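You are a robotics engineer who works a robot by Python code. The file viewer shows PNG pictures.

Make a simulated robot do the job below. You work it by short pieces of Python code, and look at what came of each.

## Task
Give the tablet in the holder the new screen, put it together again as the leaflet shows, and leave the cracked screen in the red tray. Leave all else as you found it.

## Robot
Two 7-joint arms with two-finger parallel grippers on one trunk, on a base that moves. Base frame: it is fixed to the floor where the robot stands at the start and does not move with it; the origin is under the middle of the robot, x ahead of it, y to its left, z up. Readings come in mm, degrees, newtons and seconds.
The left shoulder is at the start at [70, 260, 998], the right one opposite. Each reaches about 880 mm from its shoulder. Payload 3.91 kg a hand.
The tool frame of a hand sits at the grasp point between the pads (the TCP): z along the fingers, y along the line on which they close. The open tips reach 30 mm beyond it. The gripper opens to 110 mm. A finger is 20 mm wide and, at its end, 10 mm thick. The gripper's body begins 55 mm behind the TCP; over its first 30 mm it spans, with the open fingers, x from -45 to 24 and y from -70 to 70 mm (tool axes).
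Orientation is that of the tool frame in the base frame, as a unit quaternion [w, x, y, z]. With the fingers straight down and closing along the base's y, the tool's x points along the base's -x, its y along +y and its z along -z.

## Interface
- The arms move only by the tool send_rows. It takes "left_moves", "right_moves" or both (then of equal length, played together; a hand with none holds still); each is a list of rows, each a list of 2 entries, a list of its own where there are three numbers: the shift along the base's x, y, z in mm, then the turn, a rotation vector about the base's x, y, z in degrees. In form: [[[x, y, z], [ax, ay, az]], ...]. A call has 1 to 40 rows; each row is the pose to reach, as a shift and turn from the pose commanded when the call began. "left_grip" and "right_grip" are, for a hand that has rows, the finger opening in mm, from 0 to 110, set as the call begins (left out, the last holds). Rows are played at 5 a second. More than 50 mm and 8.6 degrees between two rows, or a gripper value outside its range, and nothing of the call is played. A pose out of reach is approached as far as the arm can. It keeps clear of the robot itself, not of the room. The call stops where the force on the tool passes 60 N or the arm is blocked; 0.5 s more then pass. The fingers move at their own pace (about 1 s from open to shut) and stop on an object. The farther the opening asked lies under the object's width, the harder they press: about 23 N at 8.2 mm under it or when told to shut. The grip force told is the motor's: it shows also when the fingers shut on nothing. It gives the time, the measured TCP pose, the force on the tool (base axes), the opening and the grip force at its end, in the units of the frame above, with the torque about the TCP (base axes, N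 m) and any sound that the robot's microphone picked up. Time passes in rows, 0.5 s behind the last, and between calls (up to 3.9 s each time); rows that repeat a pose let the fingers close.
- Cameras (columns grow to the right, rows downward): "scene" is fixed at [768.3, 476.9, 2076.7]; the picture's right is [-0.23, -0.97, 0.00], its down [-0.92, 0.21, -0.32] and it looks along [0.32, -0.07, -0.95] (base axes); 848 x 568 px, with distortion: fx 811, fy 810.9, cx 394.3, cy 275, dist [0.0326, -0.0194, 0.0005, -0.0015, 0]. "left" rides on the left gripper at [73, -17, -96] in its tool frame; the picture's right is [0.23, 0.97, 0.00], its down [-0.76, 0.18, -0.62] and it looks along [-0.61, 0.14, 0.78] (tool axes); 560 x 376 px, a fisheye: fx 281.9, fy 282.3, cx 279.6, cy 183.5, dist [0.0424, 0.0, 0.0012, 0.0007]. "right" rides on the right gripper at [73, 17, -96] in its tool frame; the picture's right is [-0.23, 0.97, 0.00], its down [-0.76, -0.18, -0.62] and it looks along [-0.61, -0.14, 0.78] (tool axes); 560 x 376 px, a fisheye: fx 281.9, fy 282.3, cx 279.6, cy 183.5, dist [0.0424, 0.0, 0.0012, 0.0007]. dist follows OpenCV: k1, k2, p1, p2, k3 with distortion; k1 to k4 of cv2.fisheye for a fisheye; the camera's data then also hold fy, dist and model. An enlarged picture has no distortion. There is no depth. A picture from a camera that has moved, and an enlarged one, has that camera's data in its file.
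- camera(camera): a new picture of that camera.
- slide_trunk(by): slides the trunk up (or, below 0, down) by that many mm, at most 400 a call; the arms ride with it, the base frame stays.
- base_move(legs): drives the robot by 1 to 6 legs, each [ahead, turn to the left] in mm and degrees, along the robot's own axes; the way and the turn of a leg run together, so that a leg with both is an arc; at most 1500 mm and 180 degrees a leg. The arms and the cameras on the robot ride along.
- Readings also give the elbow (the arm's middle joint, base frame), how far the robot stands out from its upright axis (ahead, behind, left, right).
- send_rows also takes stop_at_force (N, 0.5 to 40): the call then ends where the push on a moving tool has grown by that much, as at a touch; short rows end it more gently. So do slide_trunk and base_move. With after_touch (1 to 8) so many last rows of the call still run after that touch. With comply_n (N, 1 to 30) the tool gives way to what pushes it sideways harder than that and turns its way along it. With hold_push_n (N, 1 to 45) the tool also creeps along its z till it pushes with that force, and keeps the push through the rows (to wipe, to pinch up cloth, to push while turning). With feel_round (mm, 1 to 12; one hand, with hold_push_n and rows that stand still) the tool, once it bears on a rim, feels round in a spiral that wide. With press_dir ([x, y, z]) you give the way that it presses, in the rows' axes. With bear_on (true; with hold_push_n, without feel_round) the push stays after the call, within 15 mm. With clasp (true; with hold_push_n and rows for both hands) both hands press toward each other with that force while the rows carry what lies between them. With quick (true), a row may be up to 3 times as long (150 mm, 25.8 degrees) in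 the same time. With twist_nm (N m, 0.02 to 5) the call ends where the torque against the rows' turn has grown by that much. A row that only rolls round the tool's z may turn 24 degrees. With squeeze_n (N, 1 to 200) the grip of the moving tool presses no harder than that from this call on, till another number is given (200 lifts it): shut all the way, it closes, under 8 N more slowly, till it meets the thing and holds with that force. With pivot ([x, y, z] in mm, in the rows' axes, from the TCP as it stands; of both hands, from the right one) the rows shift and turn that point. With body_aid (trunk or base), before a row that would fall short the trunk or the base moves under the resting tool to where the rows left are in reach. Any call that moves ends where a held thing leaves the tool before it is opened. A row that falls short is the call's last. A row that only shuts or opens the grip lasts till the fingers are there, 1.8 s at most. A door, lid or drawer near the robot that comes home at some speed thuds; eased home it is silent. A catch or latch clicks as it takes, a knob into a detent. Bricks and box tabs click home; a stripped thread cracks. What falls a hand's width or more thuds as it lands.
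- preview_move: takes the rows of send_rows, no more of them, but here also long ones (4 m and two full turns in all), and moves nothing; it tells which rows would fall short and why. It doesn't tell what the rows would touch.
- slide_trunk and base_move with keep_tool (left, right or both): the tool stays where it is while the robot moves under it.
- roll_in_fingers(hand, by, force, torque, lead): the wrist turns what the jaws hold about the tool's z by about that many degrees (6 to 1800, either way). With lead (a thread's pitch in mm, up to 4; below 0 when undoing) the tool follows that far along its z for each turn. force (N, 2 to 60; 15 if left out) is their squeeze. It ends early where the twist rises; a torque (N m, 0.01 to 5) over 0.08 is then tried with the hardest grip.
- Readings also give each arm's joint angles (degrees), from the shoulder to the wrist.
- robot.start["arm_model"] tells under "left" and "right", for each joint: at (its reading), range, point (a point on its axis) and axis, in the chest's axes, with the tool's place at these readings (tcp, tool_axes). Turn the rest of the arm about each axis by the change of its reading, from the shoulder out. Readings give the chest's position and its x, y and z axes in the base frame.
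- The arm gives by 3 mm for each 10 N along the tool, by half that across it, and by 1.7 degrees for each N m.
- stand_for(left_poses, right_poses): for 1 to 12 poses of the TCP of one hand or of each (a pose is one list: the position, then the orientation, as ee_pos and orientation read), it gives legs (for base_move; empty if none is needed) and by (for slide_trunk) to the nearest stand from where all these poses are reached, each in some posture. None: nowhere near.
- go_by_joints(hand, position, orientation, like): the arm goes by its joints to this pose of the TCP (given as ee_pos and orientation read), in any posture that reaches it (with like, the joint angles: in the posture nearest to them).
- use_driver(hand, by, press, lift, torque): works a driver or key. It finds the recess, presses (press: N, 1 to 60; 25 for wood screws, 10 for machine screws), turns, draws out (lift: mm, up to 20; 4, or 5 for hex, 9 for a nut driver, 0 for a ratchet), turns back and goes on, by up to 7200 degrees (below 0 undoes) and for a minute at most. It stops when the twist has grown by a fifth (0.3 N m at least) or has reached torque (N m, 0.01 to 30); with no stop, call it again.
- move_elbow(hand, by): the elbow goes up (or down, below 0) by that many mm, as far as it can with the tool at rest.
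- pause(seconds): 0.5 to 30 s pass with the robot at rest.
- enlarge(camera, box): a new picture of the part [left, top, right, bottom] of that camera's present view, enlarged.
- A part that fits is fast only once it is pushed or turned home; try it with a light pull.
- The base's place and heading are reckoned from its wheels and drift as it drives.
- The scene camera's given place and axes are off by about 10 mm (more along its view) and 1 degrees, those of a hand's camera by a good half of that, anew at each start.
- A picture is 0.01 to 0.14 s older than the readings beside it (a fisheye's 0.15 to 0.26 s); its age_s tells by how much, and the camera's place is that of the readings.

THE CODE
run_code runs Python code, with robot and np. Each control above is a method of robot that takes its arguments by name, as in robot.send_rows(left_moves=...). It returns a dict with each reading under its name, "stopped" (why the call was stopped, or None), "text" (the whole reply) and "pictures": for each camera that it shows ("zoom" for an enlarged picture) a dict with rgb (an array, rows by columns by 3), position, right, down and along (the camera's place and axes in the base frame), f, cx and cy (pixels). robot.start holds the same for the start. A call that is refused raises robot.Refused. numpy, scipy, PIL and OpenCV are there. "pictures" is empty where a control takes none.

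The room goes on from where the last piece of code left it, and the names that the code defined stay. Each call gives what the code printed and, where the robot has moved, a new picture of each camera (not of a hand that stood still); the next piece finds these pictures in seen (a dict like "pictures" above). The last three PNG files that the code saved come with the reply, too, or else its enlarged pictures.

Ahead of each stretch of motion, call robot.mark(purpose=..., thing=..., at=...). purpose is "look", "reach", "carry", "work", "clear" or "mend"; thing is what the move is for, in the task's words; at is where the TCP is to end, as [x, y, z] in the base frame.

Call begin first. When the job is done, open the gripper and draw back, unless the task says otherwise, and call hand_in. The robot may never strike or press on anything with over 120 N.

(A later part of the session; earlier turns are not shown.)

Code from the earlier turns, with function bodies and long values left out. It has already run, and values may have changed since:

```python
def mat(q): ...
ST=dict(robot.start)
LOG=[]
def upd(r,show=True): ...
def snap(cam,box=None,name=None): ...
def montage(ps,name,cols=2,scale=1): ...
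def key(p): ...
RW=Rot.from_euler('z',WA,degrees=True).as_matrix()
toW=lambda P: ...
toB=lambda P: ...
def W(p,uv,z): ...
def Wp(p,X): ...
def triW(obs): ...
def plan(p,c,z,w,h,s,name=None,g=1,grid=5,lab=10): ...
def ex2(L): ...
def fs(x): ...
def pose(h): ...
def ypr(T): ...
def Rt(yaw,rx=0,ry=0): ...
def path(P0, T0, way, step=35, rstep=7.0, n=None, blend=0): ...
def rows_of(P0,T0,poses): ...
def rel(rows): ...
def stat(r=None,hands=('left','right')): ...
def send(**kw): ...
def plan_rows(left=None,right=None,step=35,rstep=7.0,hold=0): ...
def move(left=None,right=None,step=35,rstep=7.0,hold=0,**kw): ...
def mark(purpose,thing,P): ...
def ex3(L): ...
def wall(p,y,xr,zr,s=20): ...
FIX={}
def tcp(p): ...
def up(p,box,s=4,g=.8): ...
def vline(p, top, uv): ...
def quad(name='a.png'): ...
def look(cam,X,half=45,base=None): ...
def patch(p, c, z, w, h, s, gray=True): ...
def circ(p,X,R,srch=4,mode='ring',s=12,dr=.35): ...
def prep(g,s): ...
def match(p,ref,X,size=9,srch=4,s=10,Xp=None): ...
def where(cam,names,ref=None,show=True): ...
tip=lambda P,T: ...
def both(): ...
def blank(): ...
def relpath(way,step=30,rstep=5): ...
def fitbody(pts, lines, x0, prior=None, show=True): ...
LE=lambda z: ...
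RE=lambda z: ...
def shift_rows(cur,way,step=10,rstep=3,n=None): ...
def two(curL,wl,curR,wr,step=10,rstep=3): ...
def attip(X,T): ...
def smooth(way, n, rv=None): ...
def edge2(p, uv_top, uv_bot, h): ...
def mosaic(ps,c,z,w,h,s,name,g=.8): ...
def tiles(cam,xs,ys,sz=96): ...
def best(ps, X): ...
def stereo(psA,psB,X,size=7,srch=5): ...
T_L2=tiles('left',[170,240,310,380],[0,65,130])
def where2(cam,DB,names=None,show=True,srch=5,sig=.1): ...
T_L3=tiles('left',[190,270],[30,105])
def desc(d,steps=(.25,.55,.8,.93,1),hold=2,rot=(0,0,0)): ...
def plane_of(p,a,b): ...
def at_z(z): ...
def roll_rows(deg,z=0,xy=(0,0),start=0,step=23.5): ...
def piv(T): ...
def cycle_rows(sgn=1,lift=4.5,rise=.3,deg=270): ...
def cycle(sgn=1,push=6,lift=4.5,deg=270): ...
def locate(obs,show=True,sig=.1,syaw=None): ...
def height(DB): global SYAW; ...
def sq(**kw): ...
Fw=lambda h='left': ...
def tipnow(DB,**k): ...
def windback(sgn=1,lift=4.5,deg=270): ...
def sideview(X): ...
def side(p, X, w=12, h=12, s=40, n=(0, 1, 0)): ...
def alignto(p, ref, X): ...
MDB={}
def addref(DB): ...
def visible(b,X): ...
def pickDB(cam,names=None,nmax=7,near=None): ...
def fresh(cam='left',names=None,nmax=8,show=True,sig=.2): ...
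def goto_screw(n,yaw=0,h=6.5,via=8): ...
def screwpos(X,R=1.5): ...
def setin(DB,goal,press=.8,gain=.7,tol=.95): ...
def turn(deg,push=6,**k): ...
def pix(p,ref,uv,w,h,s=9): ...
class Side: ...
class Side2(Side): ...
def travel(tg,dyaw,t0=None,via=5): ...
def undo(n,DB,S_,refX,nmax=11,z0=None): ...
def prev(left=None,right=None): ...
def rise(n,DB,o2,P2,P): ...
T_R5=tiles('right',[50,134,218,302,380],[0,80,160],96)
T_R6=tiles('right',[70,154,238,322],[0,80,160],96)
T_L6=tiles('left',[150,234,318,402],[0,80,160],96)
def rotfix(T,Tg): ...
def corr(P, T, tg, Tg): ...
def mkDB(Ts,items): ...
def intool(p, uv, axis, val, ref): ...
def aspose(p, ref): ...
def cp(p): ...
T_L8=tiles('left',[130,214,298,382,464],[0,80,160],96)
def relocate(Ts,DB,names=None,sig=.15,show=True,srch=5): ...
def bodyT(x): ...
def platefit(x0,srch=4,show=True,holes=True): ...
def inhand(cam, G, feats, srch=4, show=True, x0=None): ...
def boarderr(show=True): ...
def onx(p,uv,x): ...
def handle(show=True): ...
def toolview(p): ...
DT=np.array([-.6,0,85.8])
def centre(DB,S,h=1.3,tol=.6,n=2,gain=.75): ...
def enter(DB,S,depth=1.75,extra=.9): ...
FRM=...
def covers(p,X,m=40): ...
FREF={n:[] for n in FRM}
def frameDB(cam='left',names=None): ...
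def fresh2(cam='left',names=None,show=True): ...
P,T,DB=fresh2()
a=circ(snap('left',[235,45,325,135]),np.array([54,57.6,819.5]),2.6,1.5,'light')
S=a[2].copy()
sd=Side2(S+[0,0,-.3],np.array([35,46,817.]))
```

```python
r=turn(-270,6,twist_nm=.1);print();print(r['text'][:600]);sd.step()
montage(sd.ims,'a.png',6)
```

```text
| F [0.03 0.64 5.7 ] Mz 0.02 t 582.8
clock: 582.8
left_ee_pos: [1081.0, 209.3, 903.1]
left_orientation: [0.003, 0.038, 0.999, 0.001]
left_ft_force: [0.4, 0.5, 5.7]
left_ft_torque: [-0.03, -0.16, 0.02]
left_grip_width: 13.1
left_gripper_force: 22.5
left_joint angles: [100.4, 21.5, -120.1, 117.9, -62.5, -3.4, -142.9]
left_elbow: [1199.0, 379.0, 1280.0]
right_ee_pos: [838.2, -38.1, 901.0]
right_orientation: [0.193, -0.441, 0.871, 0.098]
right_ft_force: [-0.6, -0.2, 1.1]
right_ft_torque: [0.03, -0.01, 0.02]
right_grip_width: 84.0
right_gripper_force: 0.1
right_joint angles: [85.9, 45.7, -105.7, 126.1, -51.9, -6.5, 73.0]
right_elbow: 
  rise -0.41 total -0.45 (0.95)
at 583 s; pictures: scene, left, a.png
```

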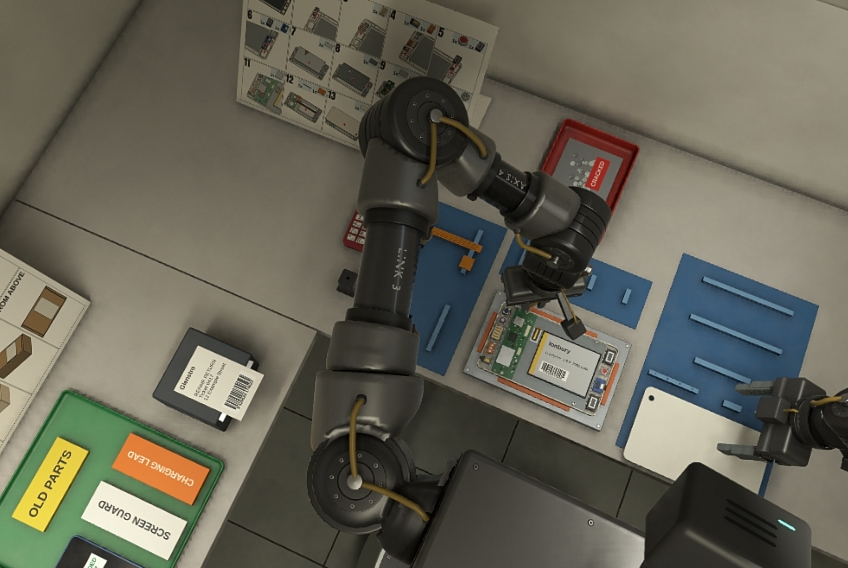

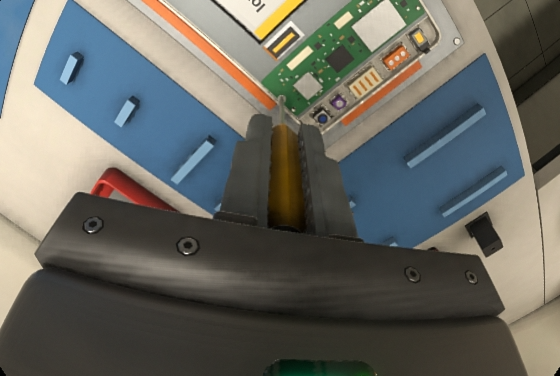

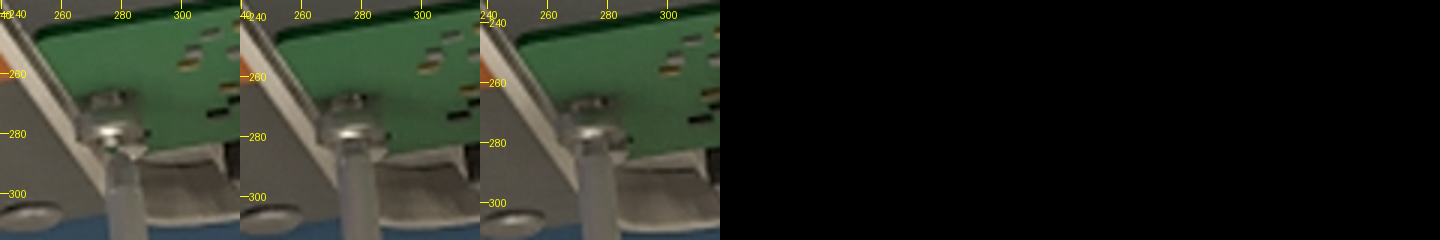

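```python
def reseat(DB,g,sgn=-1,deg=270,lift=5.0):
    windback(sgn=sgn,lift=lift,deg=deg);return setin(DB,g,press=1.0,tol=.8)
g=S-[0,0,1.1+.35]
for k in range(3):
    t=reseat(DB,g);r=turn(-270,6,twist_nm=.08);dz=sd.step();g[2]+=max(-.4,min(dz,0))
    if r['stopped'] or dz>-.15: break
montage(sd.ims,'a.png',6)
```

```text
off [-0.53  0.33  3.17] -> [ 0.39 -0.2   0.77] Fz 2.3 | F [-0.22  0.46  5.7 ] Mz -0.02 t 590.5  rise -0.30 total -0.74 (0.97)
  off [-0.3   0.59  2.47] -> [ 0.15 -0.39  1.04] Fz 0.8 | F [0.51 1.5  4.7 ] Mz -0.02 t 597.9  rise -0.38 total -1.12 (0.98)
  off [0.14 0.28 2.76] -> [ 0.17 -0.02 -0.17] Fz 3.8 | F [-0.39  0.7   4.3 ] Mz -0.02 t 606.1  rise -0.33 total -1.46 (0.97)
at 606 s; pictures: scene, a.png
```

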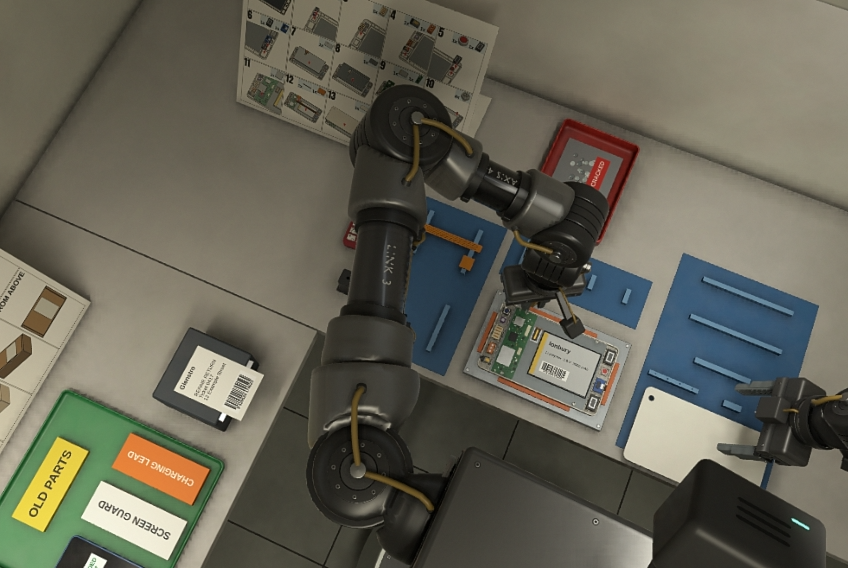

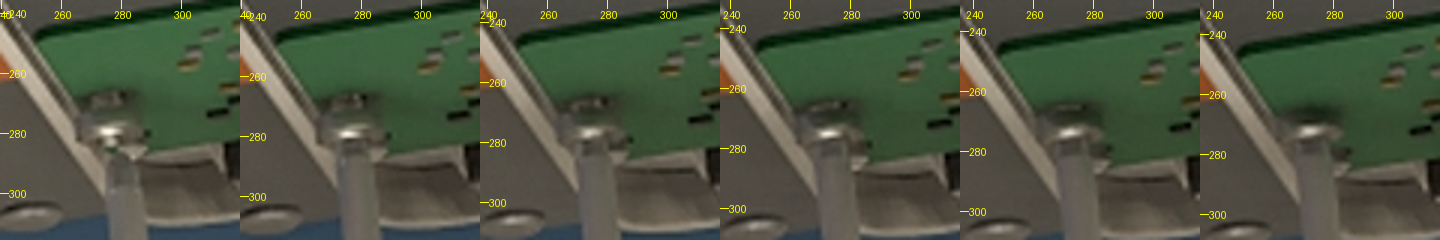

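```python
def yawnow(): return ypr(pose('left')[1])[0]%360
def slow(deg,push=10,tw=.06,step=8.):
    y0=yawnow();r=sq(left_moves=rel(roll_rows(deg,step=step)),pivot=piv(pose('left')[1]),hold_push_n=push,twist_nm=tw)
    print(' | slow turned',round((y0-yawnow())%360,1),'F',Fw(),'M',ST['left_ft_torque'],'t',r['clock']);return r
t=reseat(DB,g);r=slow(-270);sd.step();print([l for l in r['text'].split('\n') if not l.startswith(('left_','right_'))])
montage(sd.ims[-3:],'a.png',6)
```

```text
off [ 0.05 -1.61  2.68] -> [0.14 0.04 0.03] Fz 0.8 | slow turned 269.8 F [-2.25 -1.16  7.6 ] M [0.04, 0.13, -0.01] t 618.3
  rise -0.34 total -1.80 (0.96)
['clock: 618.3', "left joints allow a turn about the tool's z of: [30.0, -320.0]", 'trunk travel left (down, up): [-761.0, 179.0]', 'robot x, y, heading: [632.8, 350.8, -38.3]', 'stands out: [499.0, 284.0, 459.0, 582.0]', 'chest position: [632.5, 350.0, 1250.5]', 'chest axes: [[0.7843, -0.6204, 0.0008], [0.6204, 0.7843, 0.0003], [-0.0008, 0.0002, 1.0]]']
at 618 s; pictures: scene, a.png
```

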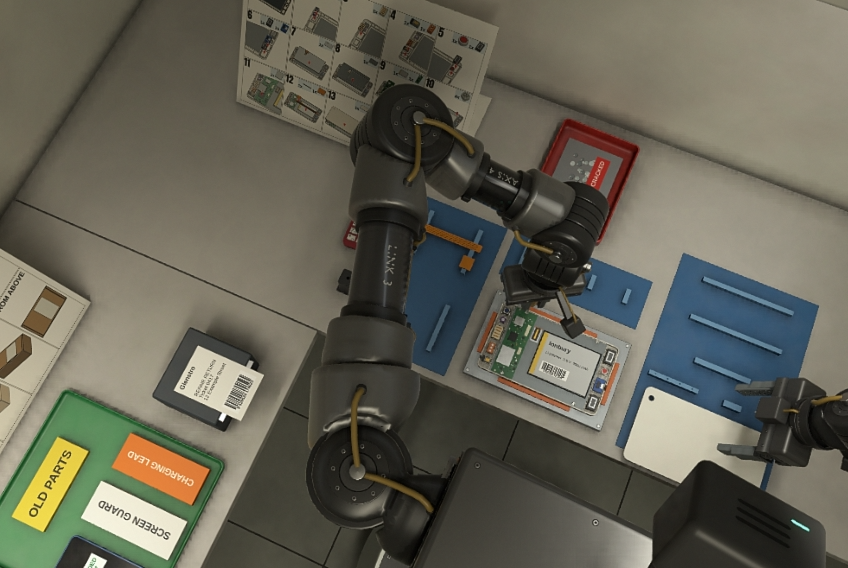

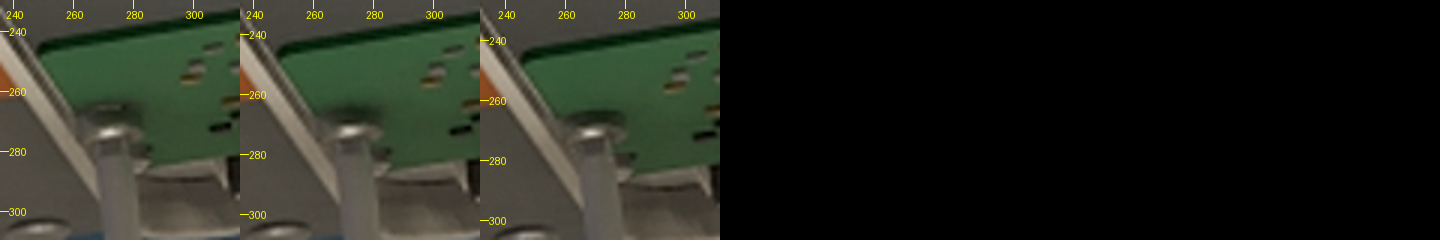

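```python
g[2]-=.3
t=reseat(DB,g);r=slow(-210,tw=.035,step=5.6);sd.step();print([l for l in r['text'].split('\n') if not l.startswith(('left_','right_'))][:3])
montage(sd.ims[-3:],'a.png',6)
```

```text
off [ 0.5  -0.38 -0.02] -> [ 0.18  0.04 -0.6 ] Fz 0.0    [] stopped in row 33 (left hand): the torque grew by the amount asked; the commanded pose is now the measured one
 | slow turned 175.1 F [-0.29 -0.96  0.6 ] M [-0.09, 0.13, 0.0] t 631.9
  rise -0.24 total -2.04 (0.96)
['clock: 631.9', "left joints allow a turn about the tool's z of: [120.0, -220.0]", 'trunk travel left (down, up): [-758.0, 182.0]']
at 632 s; pictures: scene, left, a.png
```

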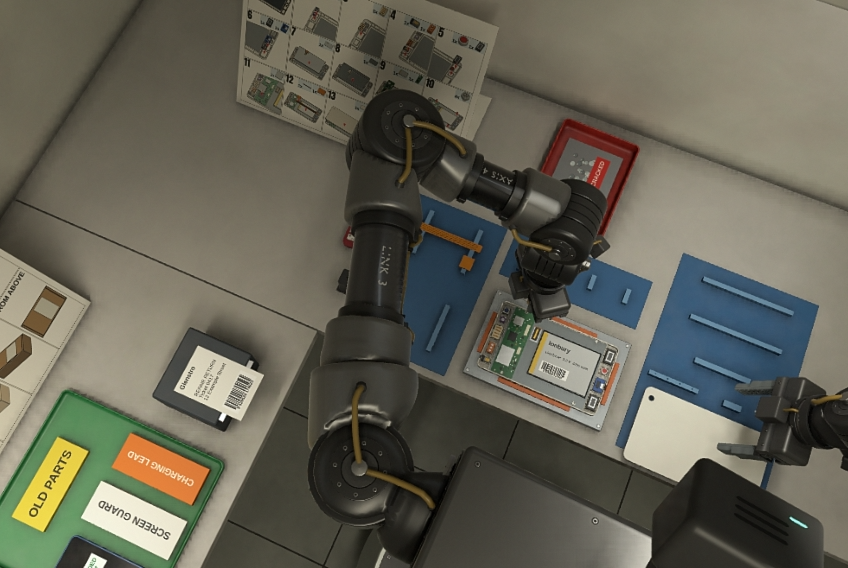

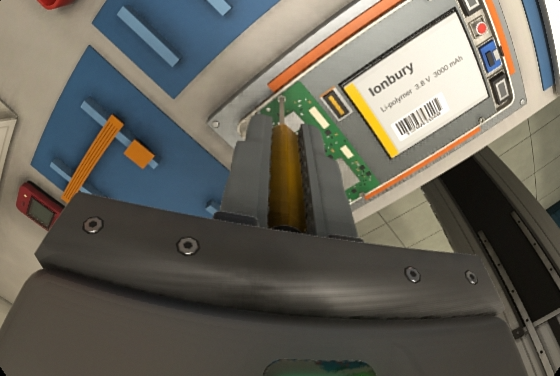

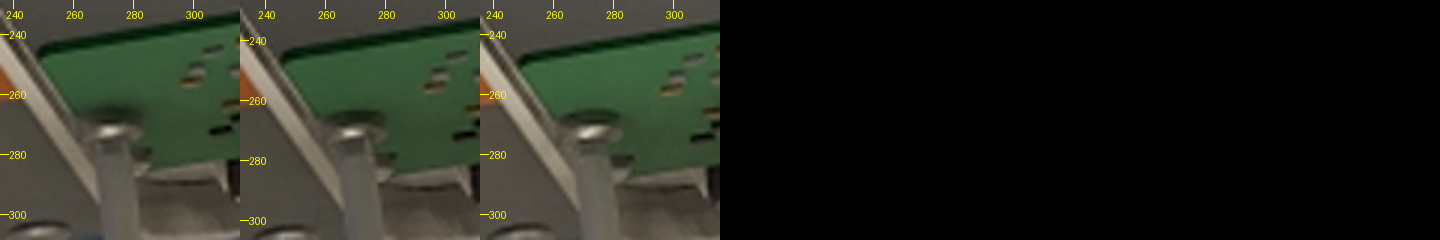

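```python
def snug(deg,tw,step=2.,push=10,pre=3):
    y0=yawnow();rows=[[[0,0,0],[0,0,0]]]*pre+roll_rows(deg,step=step)
    r=sq(left_moves=rel(rows),pivot=piv(pose('left')[1]),hold_push_n=push,twist_nm=tw)
    print(' | snug turned',round((y0-yawnow()+180)%360-180,1),'F',Fw(),'M',ST['left_ft_torque'],'w',ST['left_grip_width'],'t',r['clock']);return r
pA=snap('left',[255,65,310,120])
r=snug(-30,.06);sd.step()
pB=snap('left',[255,65,310,120])
montage([plan(p,S[:2],817.8,10,10,40,None,.8,1,5) for p in (pA,pB)]+sd.ims[-2:],'a.png',4)
```

```text
| snug turned 29.7 F [-1.73  0.83  9.  ] M [0.11, 0.01, 0.04] w 13.0 t 636.4
  rise -0.04 total -2.07 (0.97)
at 636 s; pictures: scene, left, a.png
```

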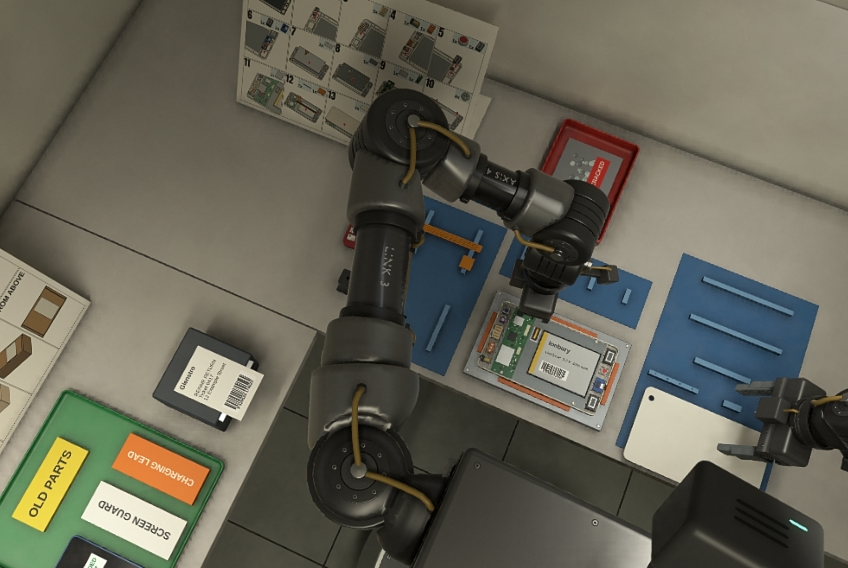

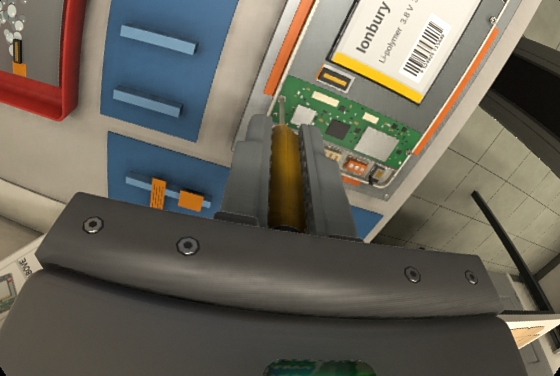

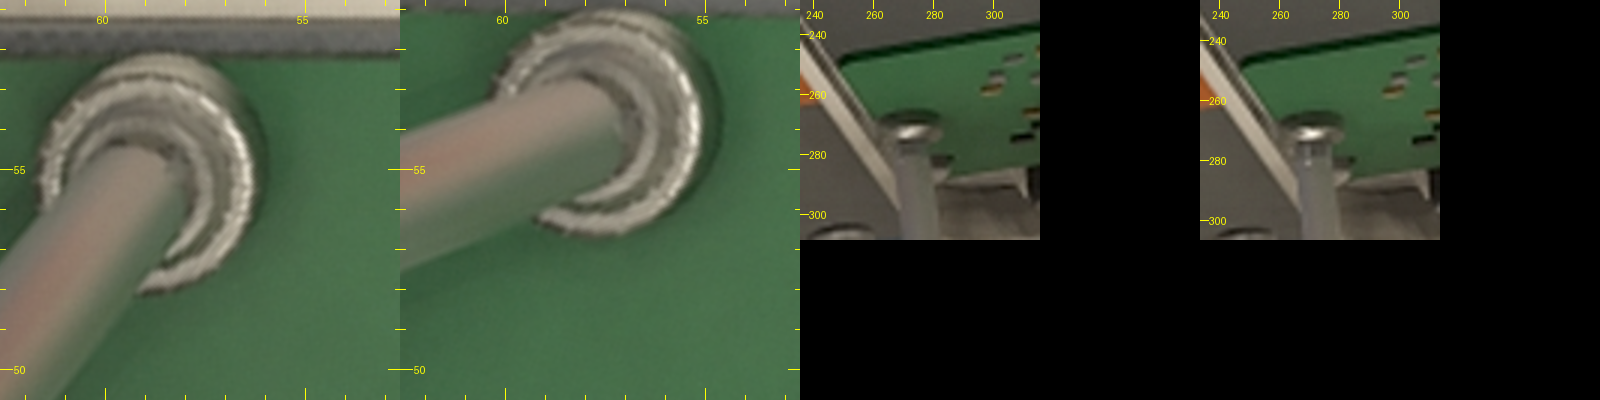

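```python
r=robot.camera(camera='scene');print([k for k in r if k!='pictures'],r['text'][:300])
def torq(n=6):
    m=[]
    for k in range(n):
        r=upd(robot.pause(seconds=.5),False);m.append(r['left_ft_torque']+[r['left_ft_force'][2]])
    m=np.array(m);print('  Mz',m[:,2],'mean',m.mean(0),'t',r['clock']);return m[:,2].mean()
torq(8)
z=[l['left_ft_torque'][2] for l in LOG if 440<l['clock']<575];print(np.mean(z),np.std(z),len(z))
```

```text
['stopped', 'text', 'taken'] taken
  Mz [-0.02  0.03  0.05  0.01  0.    0.03  0.02  0.06] mean [ 0.1   0.05  0.02 11.74] t 640.5
-0.00459016393442623 0.017794249438733846 61
at 641 s; pictures: scene
```

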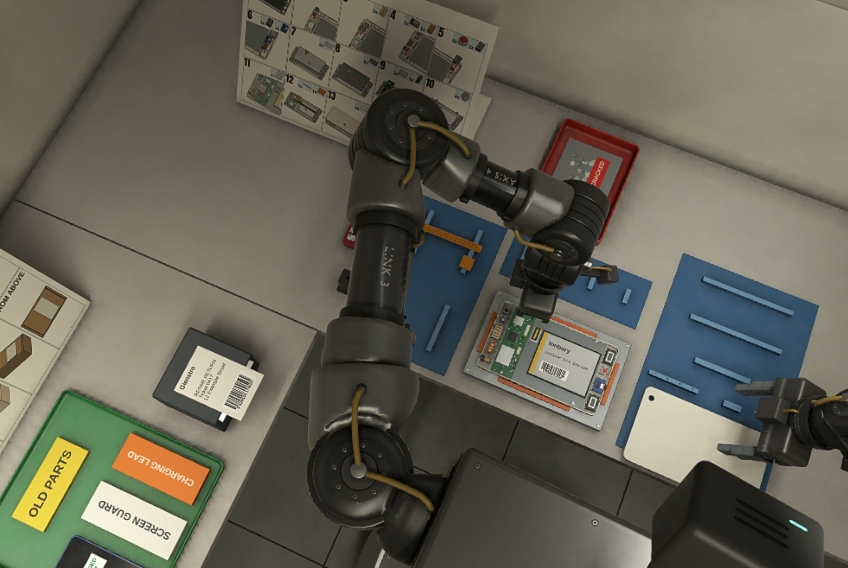

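```python
r=snug(-60,.04,step=2.5,pre=0);sd.step();torq(5)
```

```text
| snug turned 60.0 F [0.05 1.28 8.5 ] M [0.02, -0.01, 0.07] w 13.0 t 646.7
  rise -0.06 total -2.13 (0.98)
  Mz [0.03 0.06 0.05 0.06 0.03] mean [ 0.08  0.    0.05 11.12] t 649.2
at 649 s; pictures: scene, left, 2809_zoom.png
```

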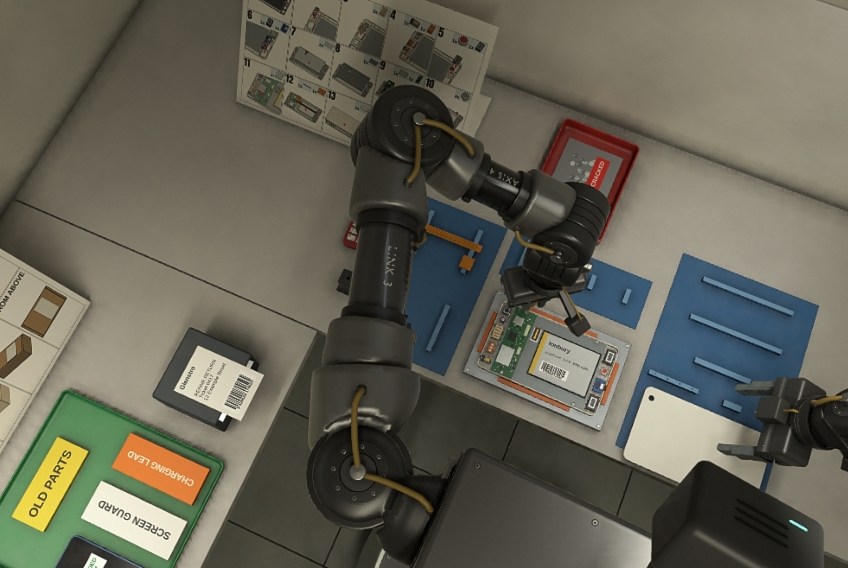

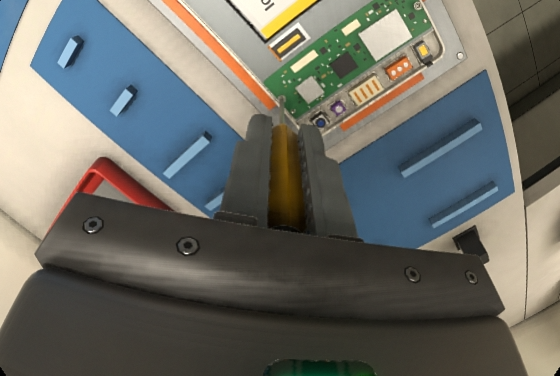

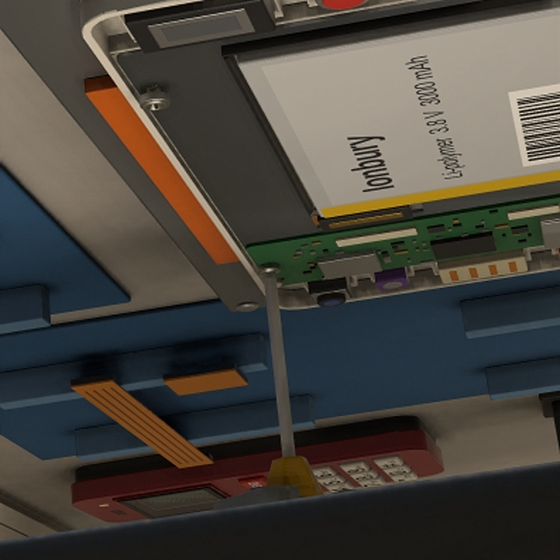

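```python
Side=Side2.__mro__[1]
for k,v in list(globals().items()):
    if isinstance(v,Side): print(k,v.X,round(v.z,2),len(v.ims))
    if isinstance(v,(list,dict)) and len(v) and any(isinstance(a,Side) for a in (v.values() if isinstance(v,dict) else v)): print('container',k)
for i,l in enumerate(LOG):
    if 'turned' in l or 'amiss' in l.get('text',''): print(i,[x for x in l['text'].split('\n') if not x.startswith(('left_','right_','chest','trunk','robot x','stands'))])
for i,l in enumerate(LOG):
    if 95<l['clock']<426:
        T_=RW.T@mat(l['left_orientation']);print(i,l['clock'],toW(l['left_ee_pos']).round(0),round(ypr(T_)[0]%360),l['left_ft_force'][2],l['left_ft_torque'][2],end=' | ')
```

```text
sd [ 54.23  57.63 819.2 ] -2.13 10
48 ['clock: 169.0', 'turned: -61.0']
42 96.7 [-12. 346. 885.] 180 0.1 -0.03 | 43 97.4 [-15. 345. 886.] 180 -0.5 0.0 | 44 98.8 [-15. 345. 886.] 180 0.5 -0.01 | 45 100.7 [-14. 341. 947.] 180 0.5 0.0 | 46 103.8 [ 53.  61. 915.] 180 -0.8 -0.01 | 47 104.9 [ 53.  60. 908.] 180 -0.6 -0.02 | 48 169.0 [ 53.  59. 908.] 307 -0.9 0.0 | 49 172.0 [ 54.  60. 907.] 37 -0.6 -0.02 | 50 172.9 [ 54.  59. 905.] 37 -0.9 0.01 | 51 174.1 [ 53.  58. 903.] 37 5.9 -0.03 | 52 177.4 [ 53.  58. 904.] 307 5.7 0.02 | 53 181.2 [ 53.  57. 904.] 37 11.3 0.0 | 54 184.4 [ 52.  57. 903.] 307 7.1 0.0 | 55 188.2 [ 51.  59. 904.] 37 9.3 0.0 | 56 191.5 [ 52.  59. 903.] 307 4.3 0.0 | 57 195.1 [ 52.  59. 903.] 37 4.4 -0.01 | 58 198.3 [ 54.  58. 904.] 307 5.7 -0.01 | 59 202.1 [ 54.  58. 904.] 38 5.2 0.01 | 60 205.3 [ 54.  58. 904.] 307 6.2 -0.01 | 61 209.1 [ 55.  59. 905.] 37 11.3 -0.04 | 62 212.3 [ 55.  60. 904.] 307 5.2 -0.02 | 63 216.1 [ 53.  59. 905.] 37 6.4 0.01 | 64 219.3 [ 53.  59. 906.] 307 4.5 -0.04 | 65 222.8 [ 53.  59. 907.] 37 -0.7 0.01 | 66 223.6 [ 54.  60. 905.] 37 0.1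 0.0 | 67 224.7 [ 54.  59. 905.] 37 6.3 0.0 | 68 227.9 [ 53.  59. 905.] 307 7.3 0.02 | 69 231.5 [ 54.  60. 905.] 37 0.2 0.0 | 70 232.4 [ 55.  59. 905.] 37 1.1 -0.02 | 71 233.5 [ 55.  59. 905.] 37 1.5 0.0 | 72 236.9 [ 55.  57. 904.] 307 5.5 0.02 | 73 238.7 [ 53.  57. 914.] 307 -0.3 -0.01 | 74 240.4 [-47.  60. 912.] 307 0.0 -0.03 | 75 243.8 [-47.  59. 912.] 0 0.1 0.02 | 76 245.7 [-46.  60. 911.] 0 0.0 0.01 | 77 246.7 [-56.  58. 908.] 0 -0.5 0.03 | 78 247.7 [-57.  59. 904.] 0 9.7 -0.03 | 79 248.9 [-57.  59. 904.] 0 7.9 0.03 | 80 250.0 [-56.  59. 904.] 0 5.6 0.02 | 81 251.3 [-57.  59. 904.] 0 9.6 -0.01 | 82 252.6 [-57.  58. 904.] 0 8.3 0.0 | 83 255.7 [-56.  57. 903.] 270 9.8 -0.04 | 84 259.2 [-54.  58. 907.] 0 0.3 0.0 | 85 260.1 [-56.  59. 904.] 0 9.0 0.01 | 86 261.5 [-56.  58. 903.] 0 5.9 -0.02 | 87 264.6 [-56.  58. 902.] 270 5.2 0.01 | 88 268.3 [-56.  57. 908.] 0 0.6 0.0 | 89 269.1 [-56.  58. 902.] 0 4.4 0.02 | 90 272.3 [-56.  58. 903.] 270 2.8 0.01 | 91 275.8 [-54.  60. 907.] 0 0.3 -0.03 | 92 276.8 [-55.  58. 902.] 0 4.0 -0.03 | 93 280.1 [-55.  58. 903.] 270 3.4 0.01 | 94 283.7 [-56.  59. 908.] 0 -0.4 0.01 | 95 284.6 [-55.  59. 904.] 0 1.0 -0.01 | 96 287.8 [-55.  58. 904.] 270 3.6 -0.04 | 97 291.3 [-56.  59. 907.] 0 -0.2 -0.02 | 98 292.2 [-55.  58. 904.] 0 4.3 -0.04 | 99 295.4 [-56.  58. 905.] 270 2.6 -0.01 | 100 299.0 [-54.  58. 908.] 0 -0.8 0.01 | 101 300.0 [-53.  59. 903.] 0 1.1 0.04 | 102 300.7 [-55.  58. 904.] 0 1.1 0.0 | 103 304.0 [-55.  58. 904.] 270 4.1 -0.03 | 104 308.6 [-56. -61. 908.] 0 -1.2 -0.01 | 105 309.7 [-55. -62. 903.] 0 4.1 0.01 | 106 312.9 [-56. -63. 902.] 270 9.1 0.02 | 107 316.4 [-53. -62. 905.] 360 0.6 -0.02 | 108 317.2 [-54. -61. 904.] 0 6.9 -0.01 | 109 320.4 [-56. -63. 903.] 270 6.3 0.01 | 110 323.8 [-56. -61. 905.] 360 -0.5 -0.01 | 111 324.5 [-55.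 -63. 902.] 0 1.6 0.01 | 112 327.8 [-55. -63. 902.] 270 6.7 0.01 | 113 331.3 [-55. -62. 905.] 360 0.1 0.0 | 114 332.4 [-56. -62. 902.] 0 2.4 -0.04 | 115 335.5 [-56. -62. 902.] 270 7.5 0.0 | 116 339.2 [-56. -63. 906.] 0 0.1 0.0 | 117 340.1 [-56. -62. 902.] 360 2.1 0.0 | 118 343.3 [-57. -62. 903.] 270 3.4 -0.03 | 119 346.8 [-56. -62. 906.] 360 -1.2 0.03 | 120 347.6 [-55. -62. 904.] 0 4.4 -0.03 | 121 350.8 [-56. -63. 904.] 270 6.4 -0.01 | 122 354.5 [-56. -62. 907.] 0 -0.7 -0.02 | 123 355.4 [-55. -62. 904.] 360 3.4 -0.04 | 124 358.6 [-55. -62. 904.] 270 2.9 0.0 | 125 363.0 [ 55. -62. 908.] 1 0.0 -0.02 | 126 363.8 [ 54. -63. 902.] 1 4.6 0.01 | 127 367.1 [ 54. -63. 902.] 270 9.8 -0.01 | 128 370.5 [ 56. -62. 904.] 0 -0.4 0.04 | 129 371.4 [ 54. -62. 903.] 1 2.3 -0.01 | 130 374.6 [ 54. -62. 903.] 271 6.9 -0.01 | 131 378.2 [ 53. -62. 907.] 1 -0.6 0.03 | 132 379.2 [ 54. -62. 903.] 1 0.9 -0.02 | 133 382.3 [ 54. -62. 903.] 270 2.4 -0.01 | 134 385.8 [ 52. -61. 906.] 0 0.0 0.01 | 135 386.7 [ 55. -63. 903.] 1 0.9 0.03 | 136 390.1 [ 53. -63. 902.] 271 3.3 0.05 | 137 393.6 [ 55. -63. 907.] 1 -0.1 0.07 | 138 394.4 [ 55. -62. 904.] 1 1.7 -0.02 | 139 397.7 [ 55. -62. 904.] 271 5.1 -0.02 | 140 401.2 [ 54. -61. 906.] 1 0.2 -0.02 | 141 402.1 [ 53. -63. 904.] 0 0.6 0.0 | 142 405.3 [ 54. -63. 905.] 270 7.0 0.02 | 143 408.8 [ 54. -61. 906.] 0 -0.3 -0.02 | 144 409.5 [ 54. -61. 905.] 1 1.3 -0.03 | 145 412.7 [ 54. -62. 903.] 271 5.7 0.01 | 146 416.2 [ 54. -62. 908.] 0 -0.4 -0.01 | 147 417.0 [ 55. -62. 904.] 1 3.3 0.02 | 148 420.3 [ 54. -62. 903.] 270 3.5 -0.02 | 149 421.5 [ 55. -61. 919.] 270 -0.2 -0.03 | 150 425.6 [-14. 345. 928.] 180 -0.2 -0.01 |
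at 649 s; pictures: none, as the robot has not moved
```

```python
P,T,_=fresh2(show=False);t=P+T@DT;print('tip',t,'yaw',yawnow())
t0=t-[0,0,.3*11]
mark('reach','near left screw',[-55.3,57.6,908])
r=travel([-55.3,57.6,822.5],278-yawnow(),t0=t0,via=3)
P,T,DB=fresh2();print('tip',P+T@DT,yawnow())
p=snap('left',[235,45,325,135]);a=circ(p,np.array([-55.3,57.6,819.5]),1.5,1.5,'dark');a2=circ(p,np.array([-55.3,57.6,819.5]),2.6,1.5,'light');print(a[1:],a2[1:])
X=np.array([54.1,57.7,817.8]);pf=look('left',X,14)
montage([plan(p,a[2][:2],819.5,10,10,36,None,.8,1,5),plan(pf,X[:2],817.8,10,10,36,None,.8,1,5),plan(best(T_L2,X),X[:2],817.8,10,10,36,None,.8,1,5),plan(best(T_L3,X),X[:2],817.8,10,10,36,None,.8,1,5)],'a.png',4);print(cp(pf)['position'])
```

```text
tip [ 53.9   57.14 816.39] yaw 36.62918281247558
left TCP [-53.29  57.92 906.85] ypr [-81.85   0.25  -0.31] tip [-53.12  58.05 876.85] corr [-0.    0.   -0.13 -1.1  -0.67 -0.  ] res [0.13 0.19 0.67 0.12 0.45]
  ncc {'purple': 0.94, 'cam': 0.87, 'sim': 0.93, 'dots': 0.75, 'yellow': 0.77}
tip [-52.73  57.69 821.05] 278.4061350477115
(0.698156476020813, array([-55.11,  57.44, 819.5 ])) (0.7822370529174805, array([-55.18,  57.62, 819.5 ]))
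[ -81.26  122.87 1004.43]
at 654 s; pictures: scene, left, a.png
```

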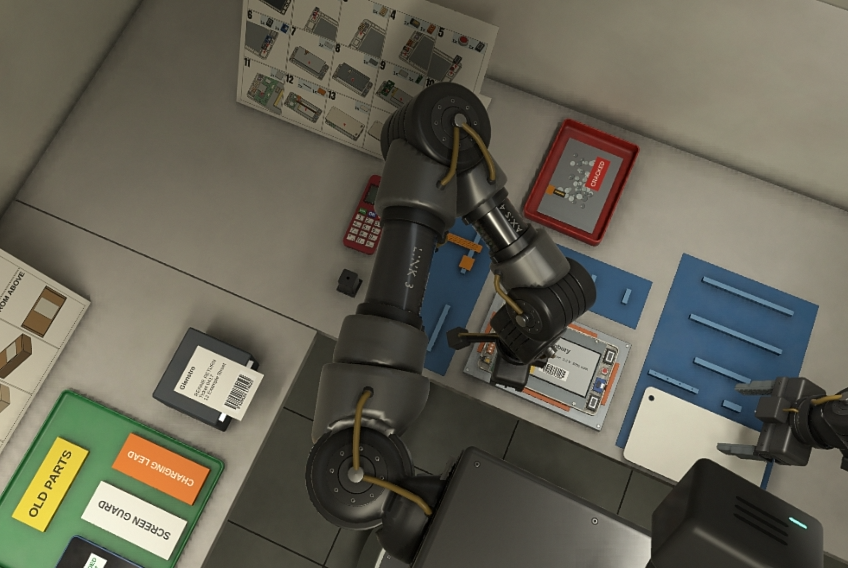

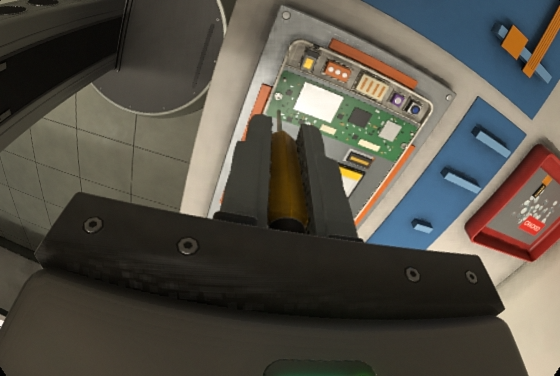

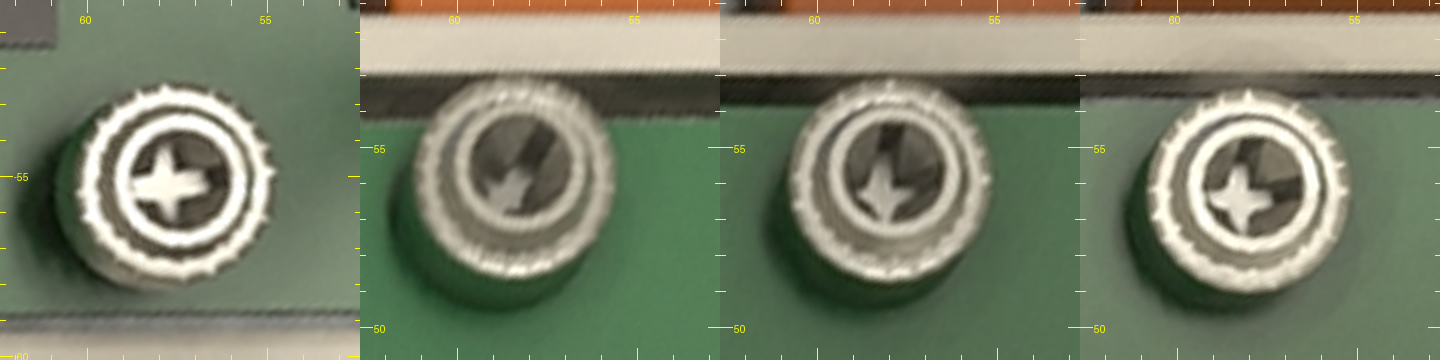

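```python
S=(a[2]+a2[2])/2;S_NL=S.copy()
mark('work','drive the near left screw in',S+[0,0,84])
sd=Side2(S+[0,0,-.3],np.array([-35,46,817.]))
centre(DB,S,h=1.2,tol=.7);t=enter(DB,S,depth=1.3,extra=1.0);sd.step()
if np.hypot(*(t-S)[:2])<.9 and t[2]-S[2]<-.4:
    r=turn(-270,6,twist_nm=.08);sd.step()
montage(sd.ims,'a.png',6)
```

```text
tip-screw [2.55 0.02 1.32]
  tip-screw [-0.3   0.84  1.3 ]
  tip-screw [ 0.27 -0.74  1.06]
  in: tip-screw [ 0.11  0.37 -1.71] F [-0.8  -0.59 -0.7 ]
  rise 0.58 total 0.58 (0.72)
    [] stopped in row 11 (left hand): the torque grew by the amount asked; the commanded pose is now the measured one
 | F [-3.75 -0.65  0.4 ] Mz 0.03 t 659.6  rise -2.20 total -1.62 (0.70)
at 660 s; pictures: scene, left, a.png
```

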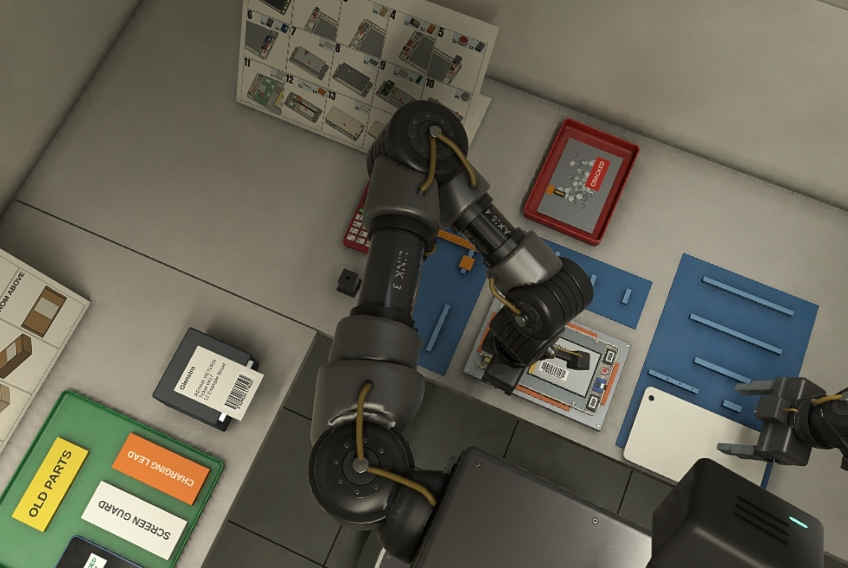

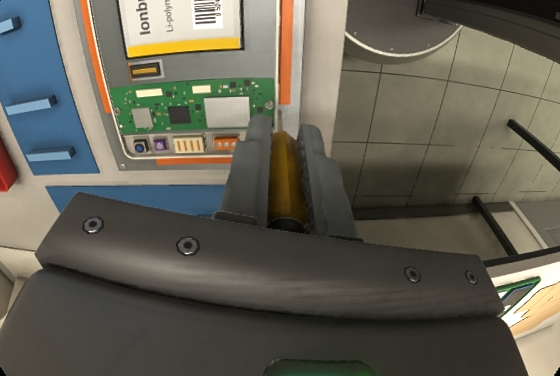

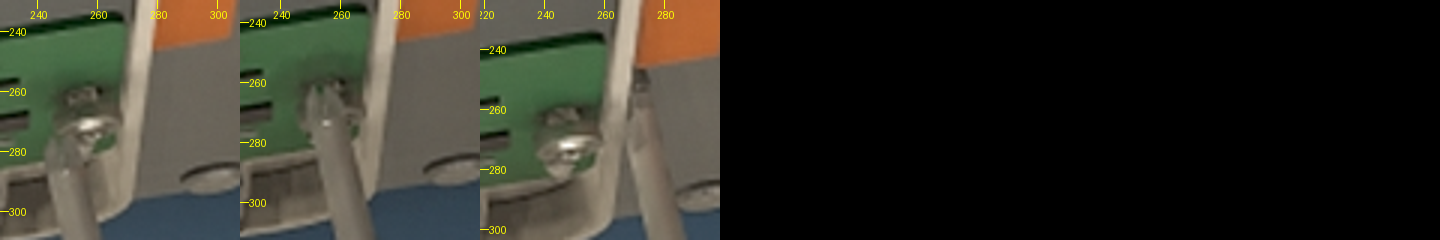

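```python
P,T,DB=fresh2();print(yawnow())
montage([snap('left',[230,70,330,170]),snap('left',[220,110,350,240]),look('right',np.array([-58,55,818.]),16),snap('scene',[465,335,535,405])],'a.png',2)
```

```text
Traceback (most recent call last):
  File "code197", line 1, in <module>
    P,T,DB=fresh2();print(yawnow())
           ~~~~~~^^
  File "code185", line 20, in fresh2
    FIX.pop(key(snap(cam)),None);D=frameDB(cam,names);P,T,o=where2(cam,D,show=show,sig=.15)
                                                            ~~~~~~^^^^^^^^^^^^^^^^^^^^^^^^^
  File "code64", line 14, in where2
    P,T=locate([(ps[n],ms[n][0],DB[n][1]) for n in ok if ms[n][1]>.5],show=show and it==1,sig=sig)
        ~~~~~~^^^^^^^^^^^^^^^^^^^^^^^^^^^^^^^^^^^^^^^^^^^^^^^^^^^^^^^^^^^^^^^^^^^^^^^^^^^^^^^^^^^^
  File "code91", line 4, in locate
    p0=obs[0][0];k=key(p0);R0,o0=campose(p0);R0=RW.T@R0;o0=toW(o0)
       ~~~^^^
IndexError: list index out of range
at 660 s; pictures: 2889_zoom.png, 2890_zoom.png, 2891_zoom.png
```

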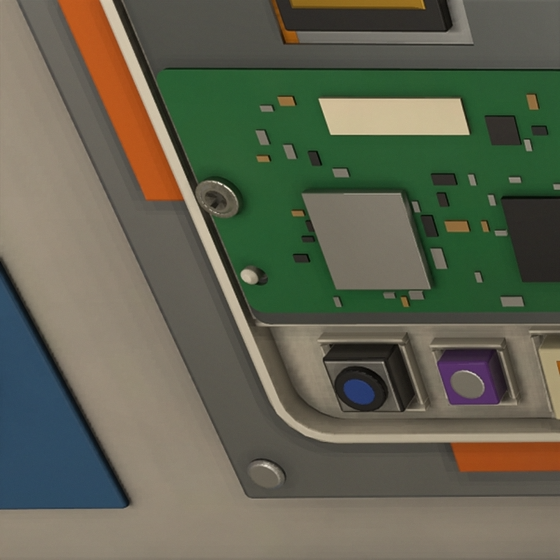

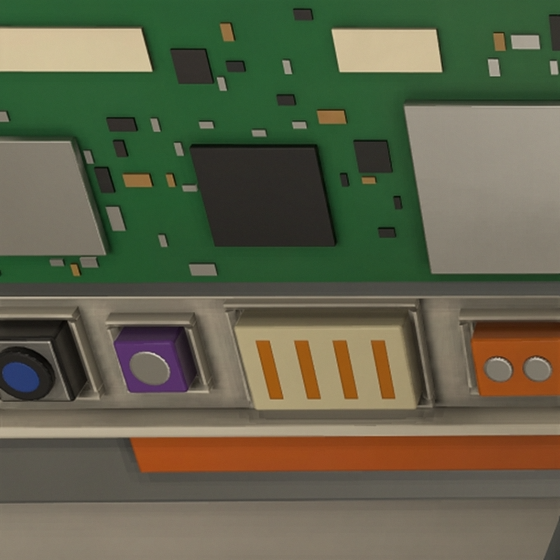

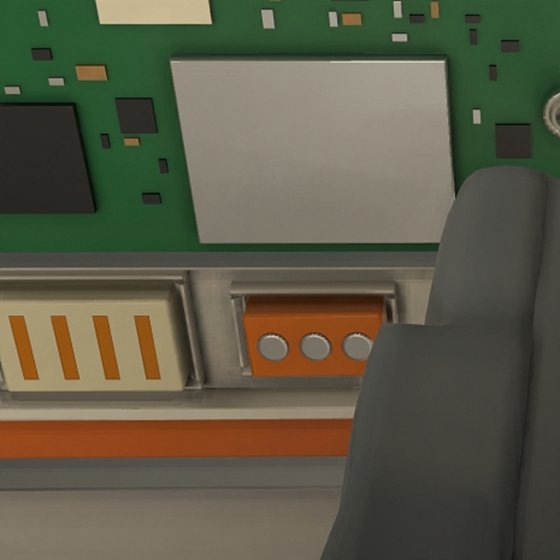

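```python
print(yawnow());stat()
montage([snap('left',[230,70,330,170]),snap('left',[220,110,350,240]),look('right',np.array([-58,55,818.]),16),snap('scene',[465,335,535,405])],'a.png',2)
b=snap('left');plan(b,(-10,60),817,120,160,6,'b.png',.8,10,20)
```

```text
84.55767446964968
left P [-59.24  57.54 895.6 ] ypr [84.56 -0.25  2.12] F [-3.75 -0.65  0.4 ] M [0.03 0.25 0.03] w 13.1 gf 22.8 q [87, 21, -110, 136, -76, -15, -70]
right P [   3.49 -286.21  900.4 ] ypr [90.11 25.05  0.18] F [0.58 0.06 0.6 ] M [ 0.01 -0.01  0.01] w 84.0 gf 0.0 q [84, 45, -106, 124, -51, -8, 71]
at 660 s; pictures: a.png, b.png
```

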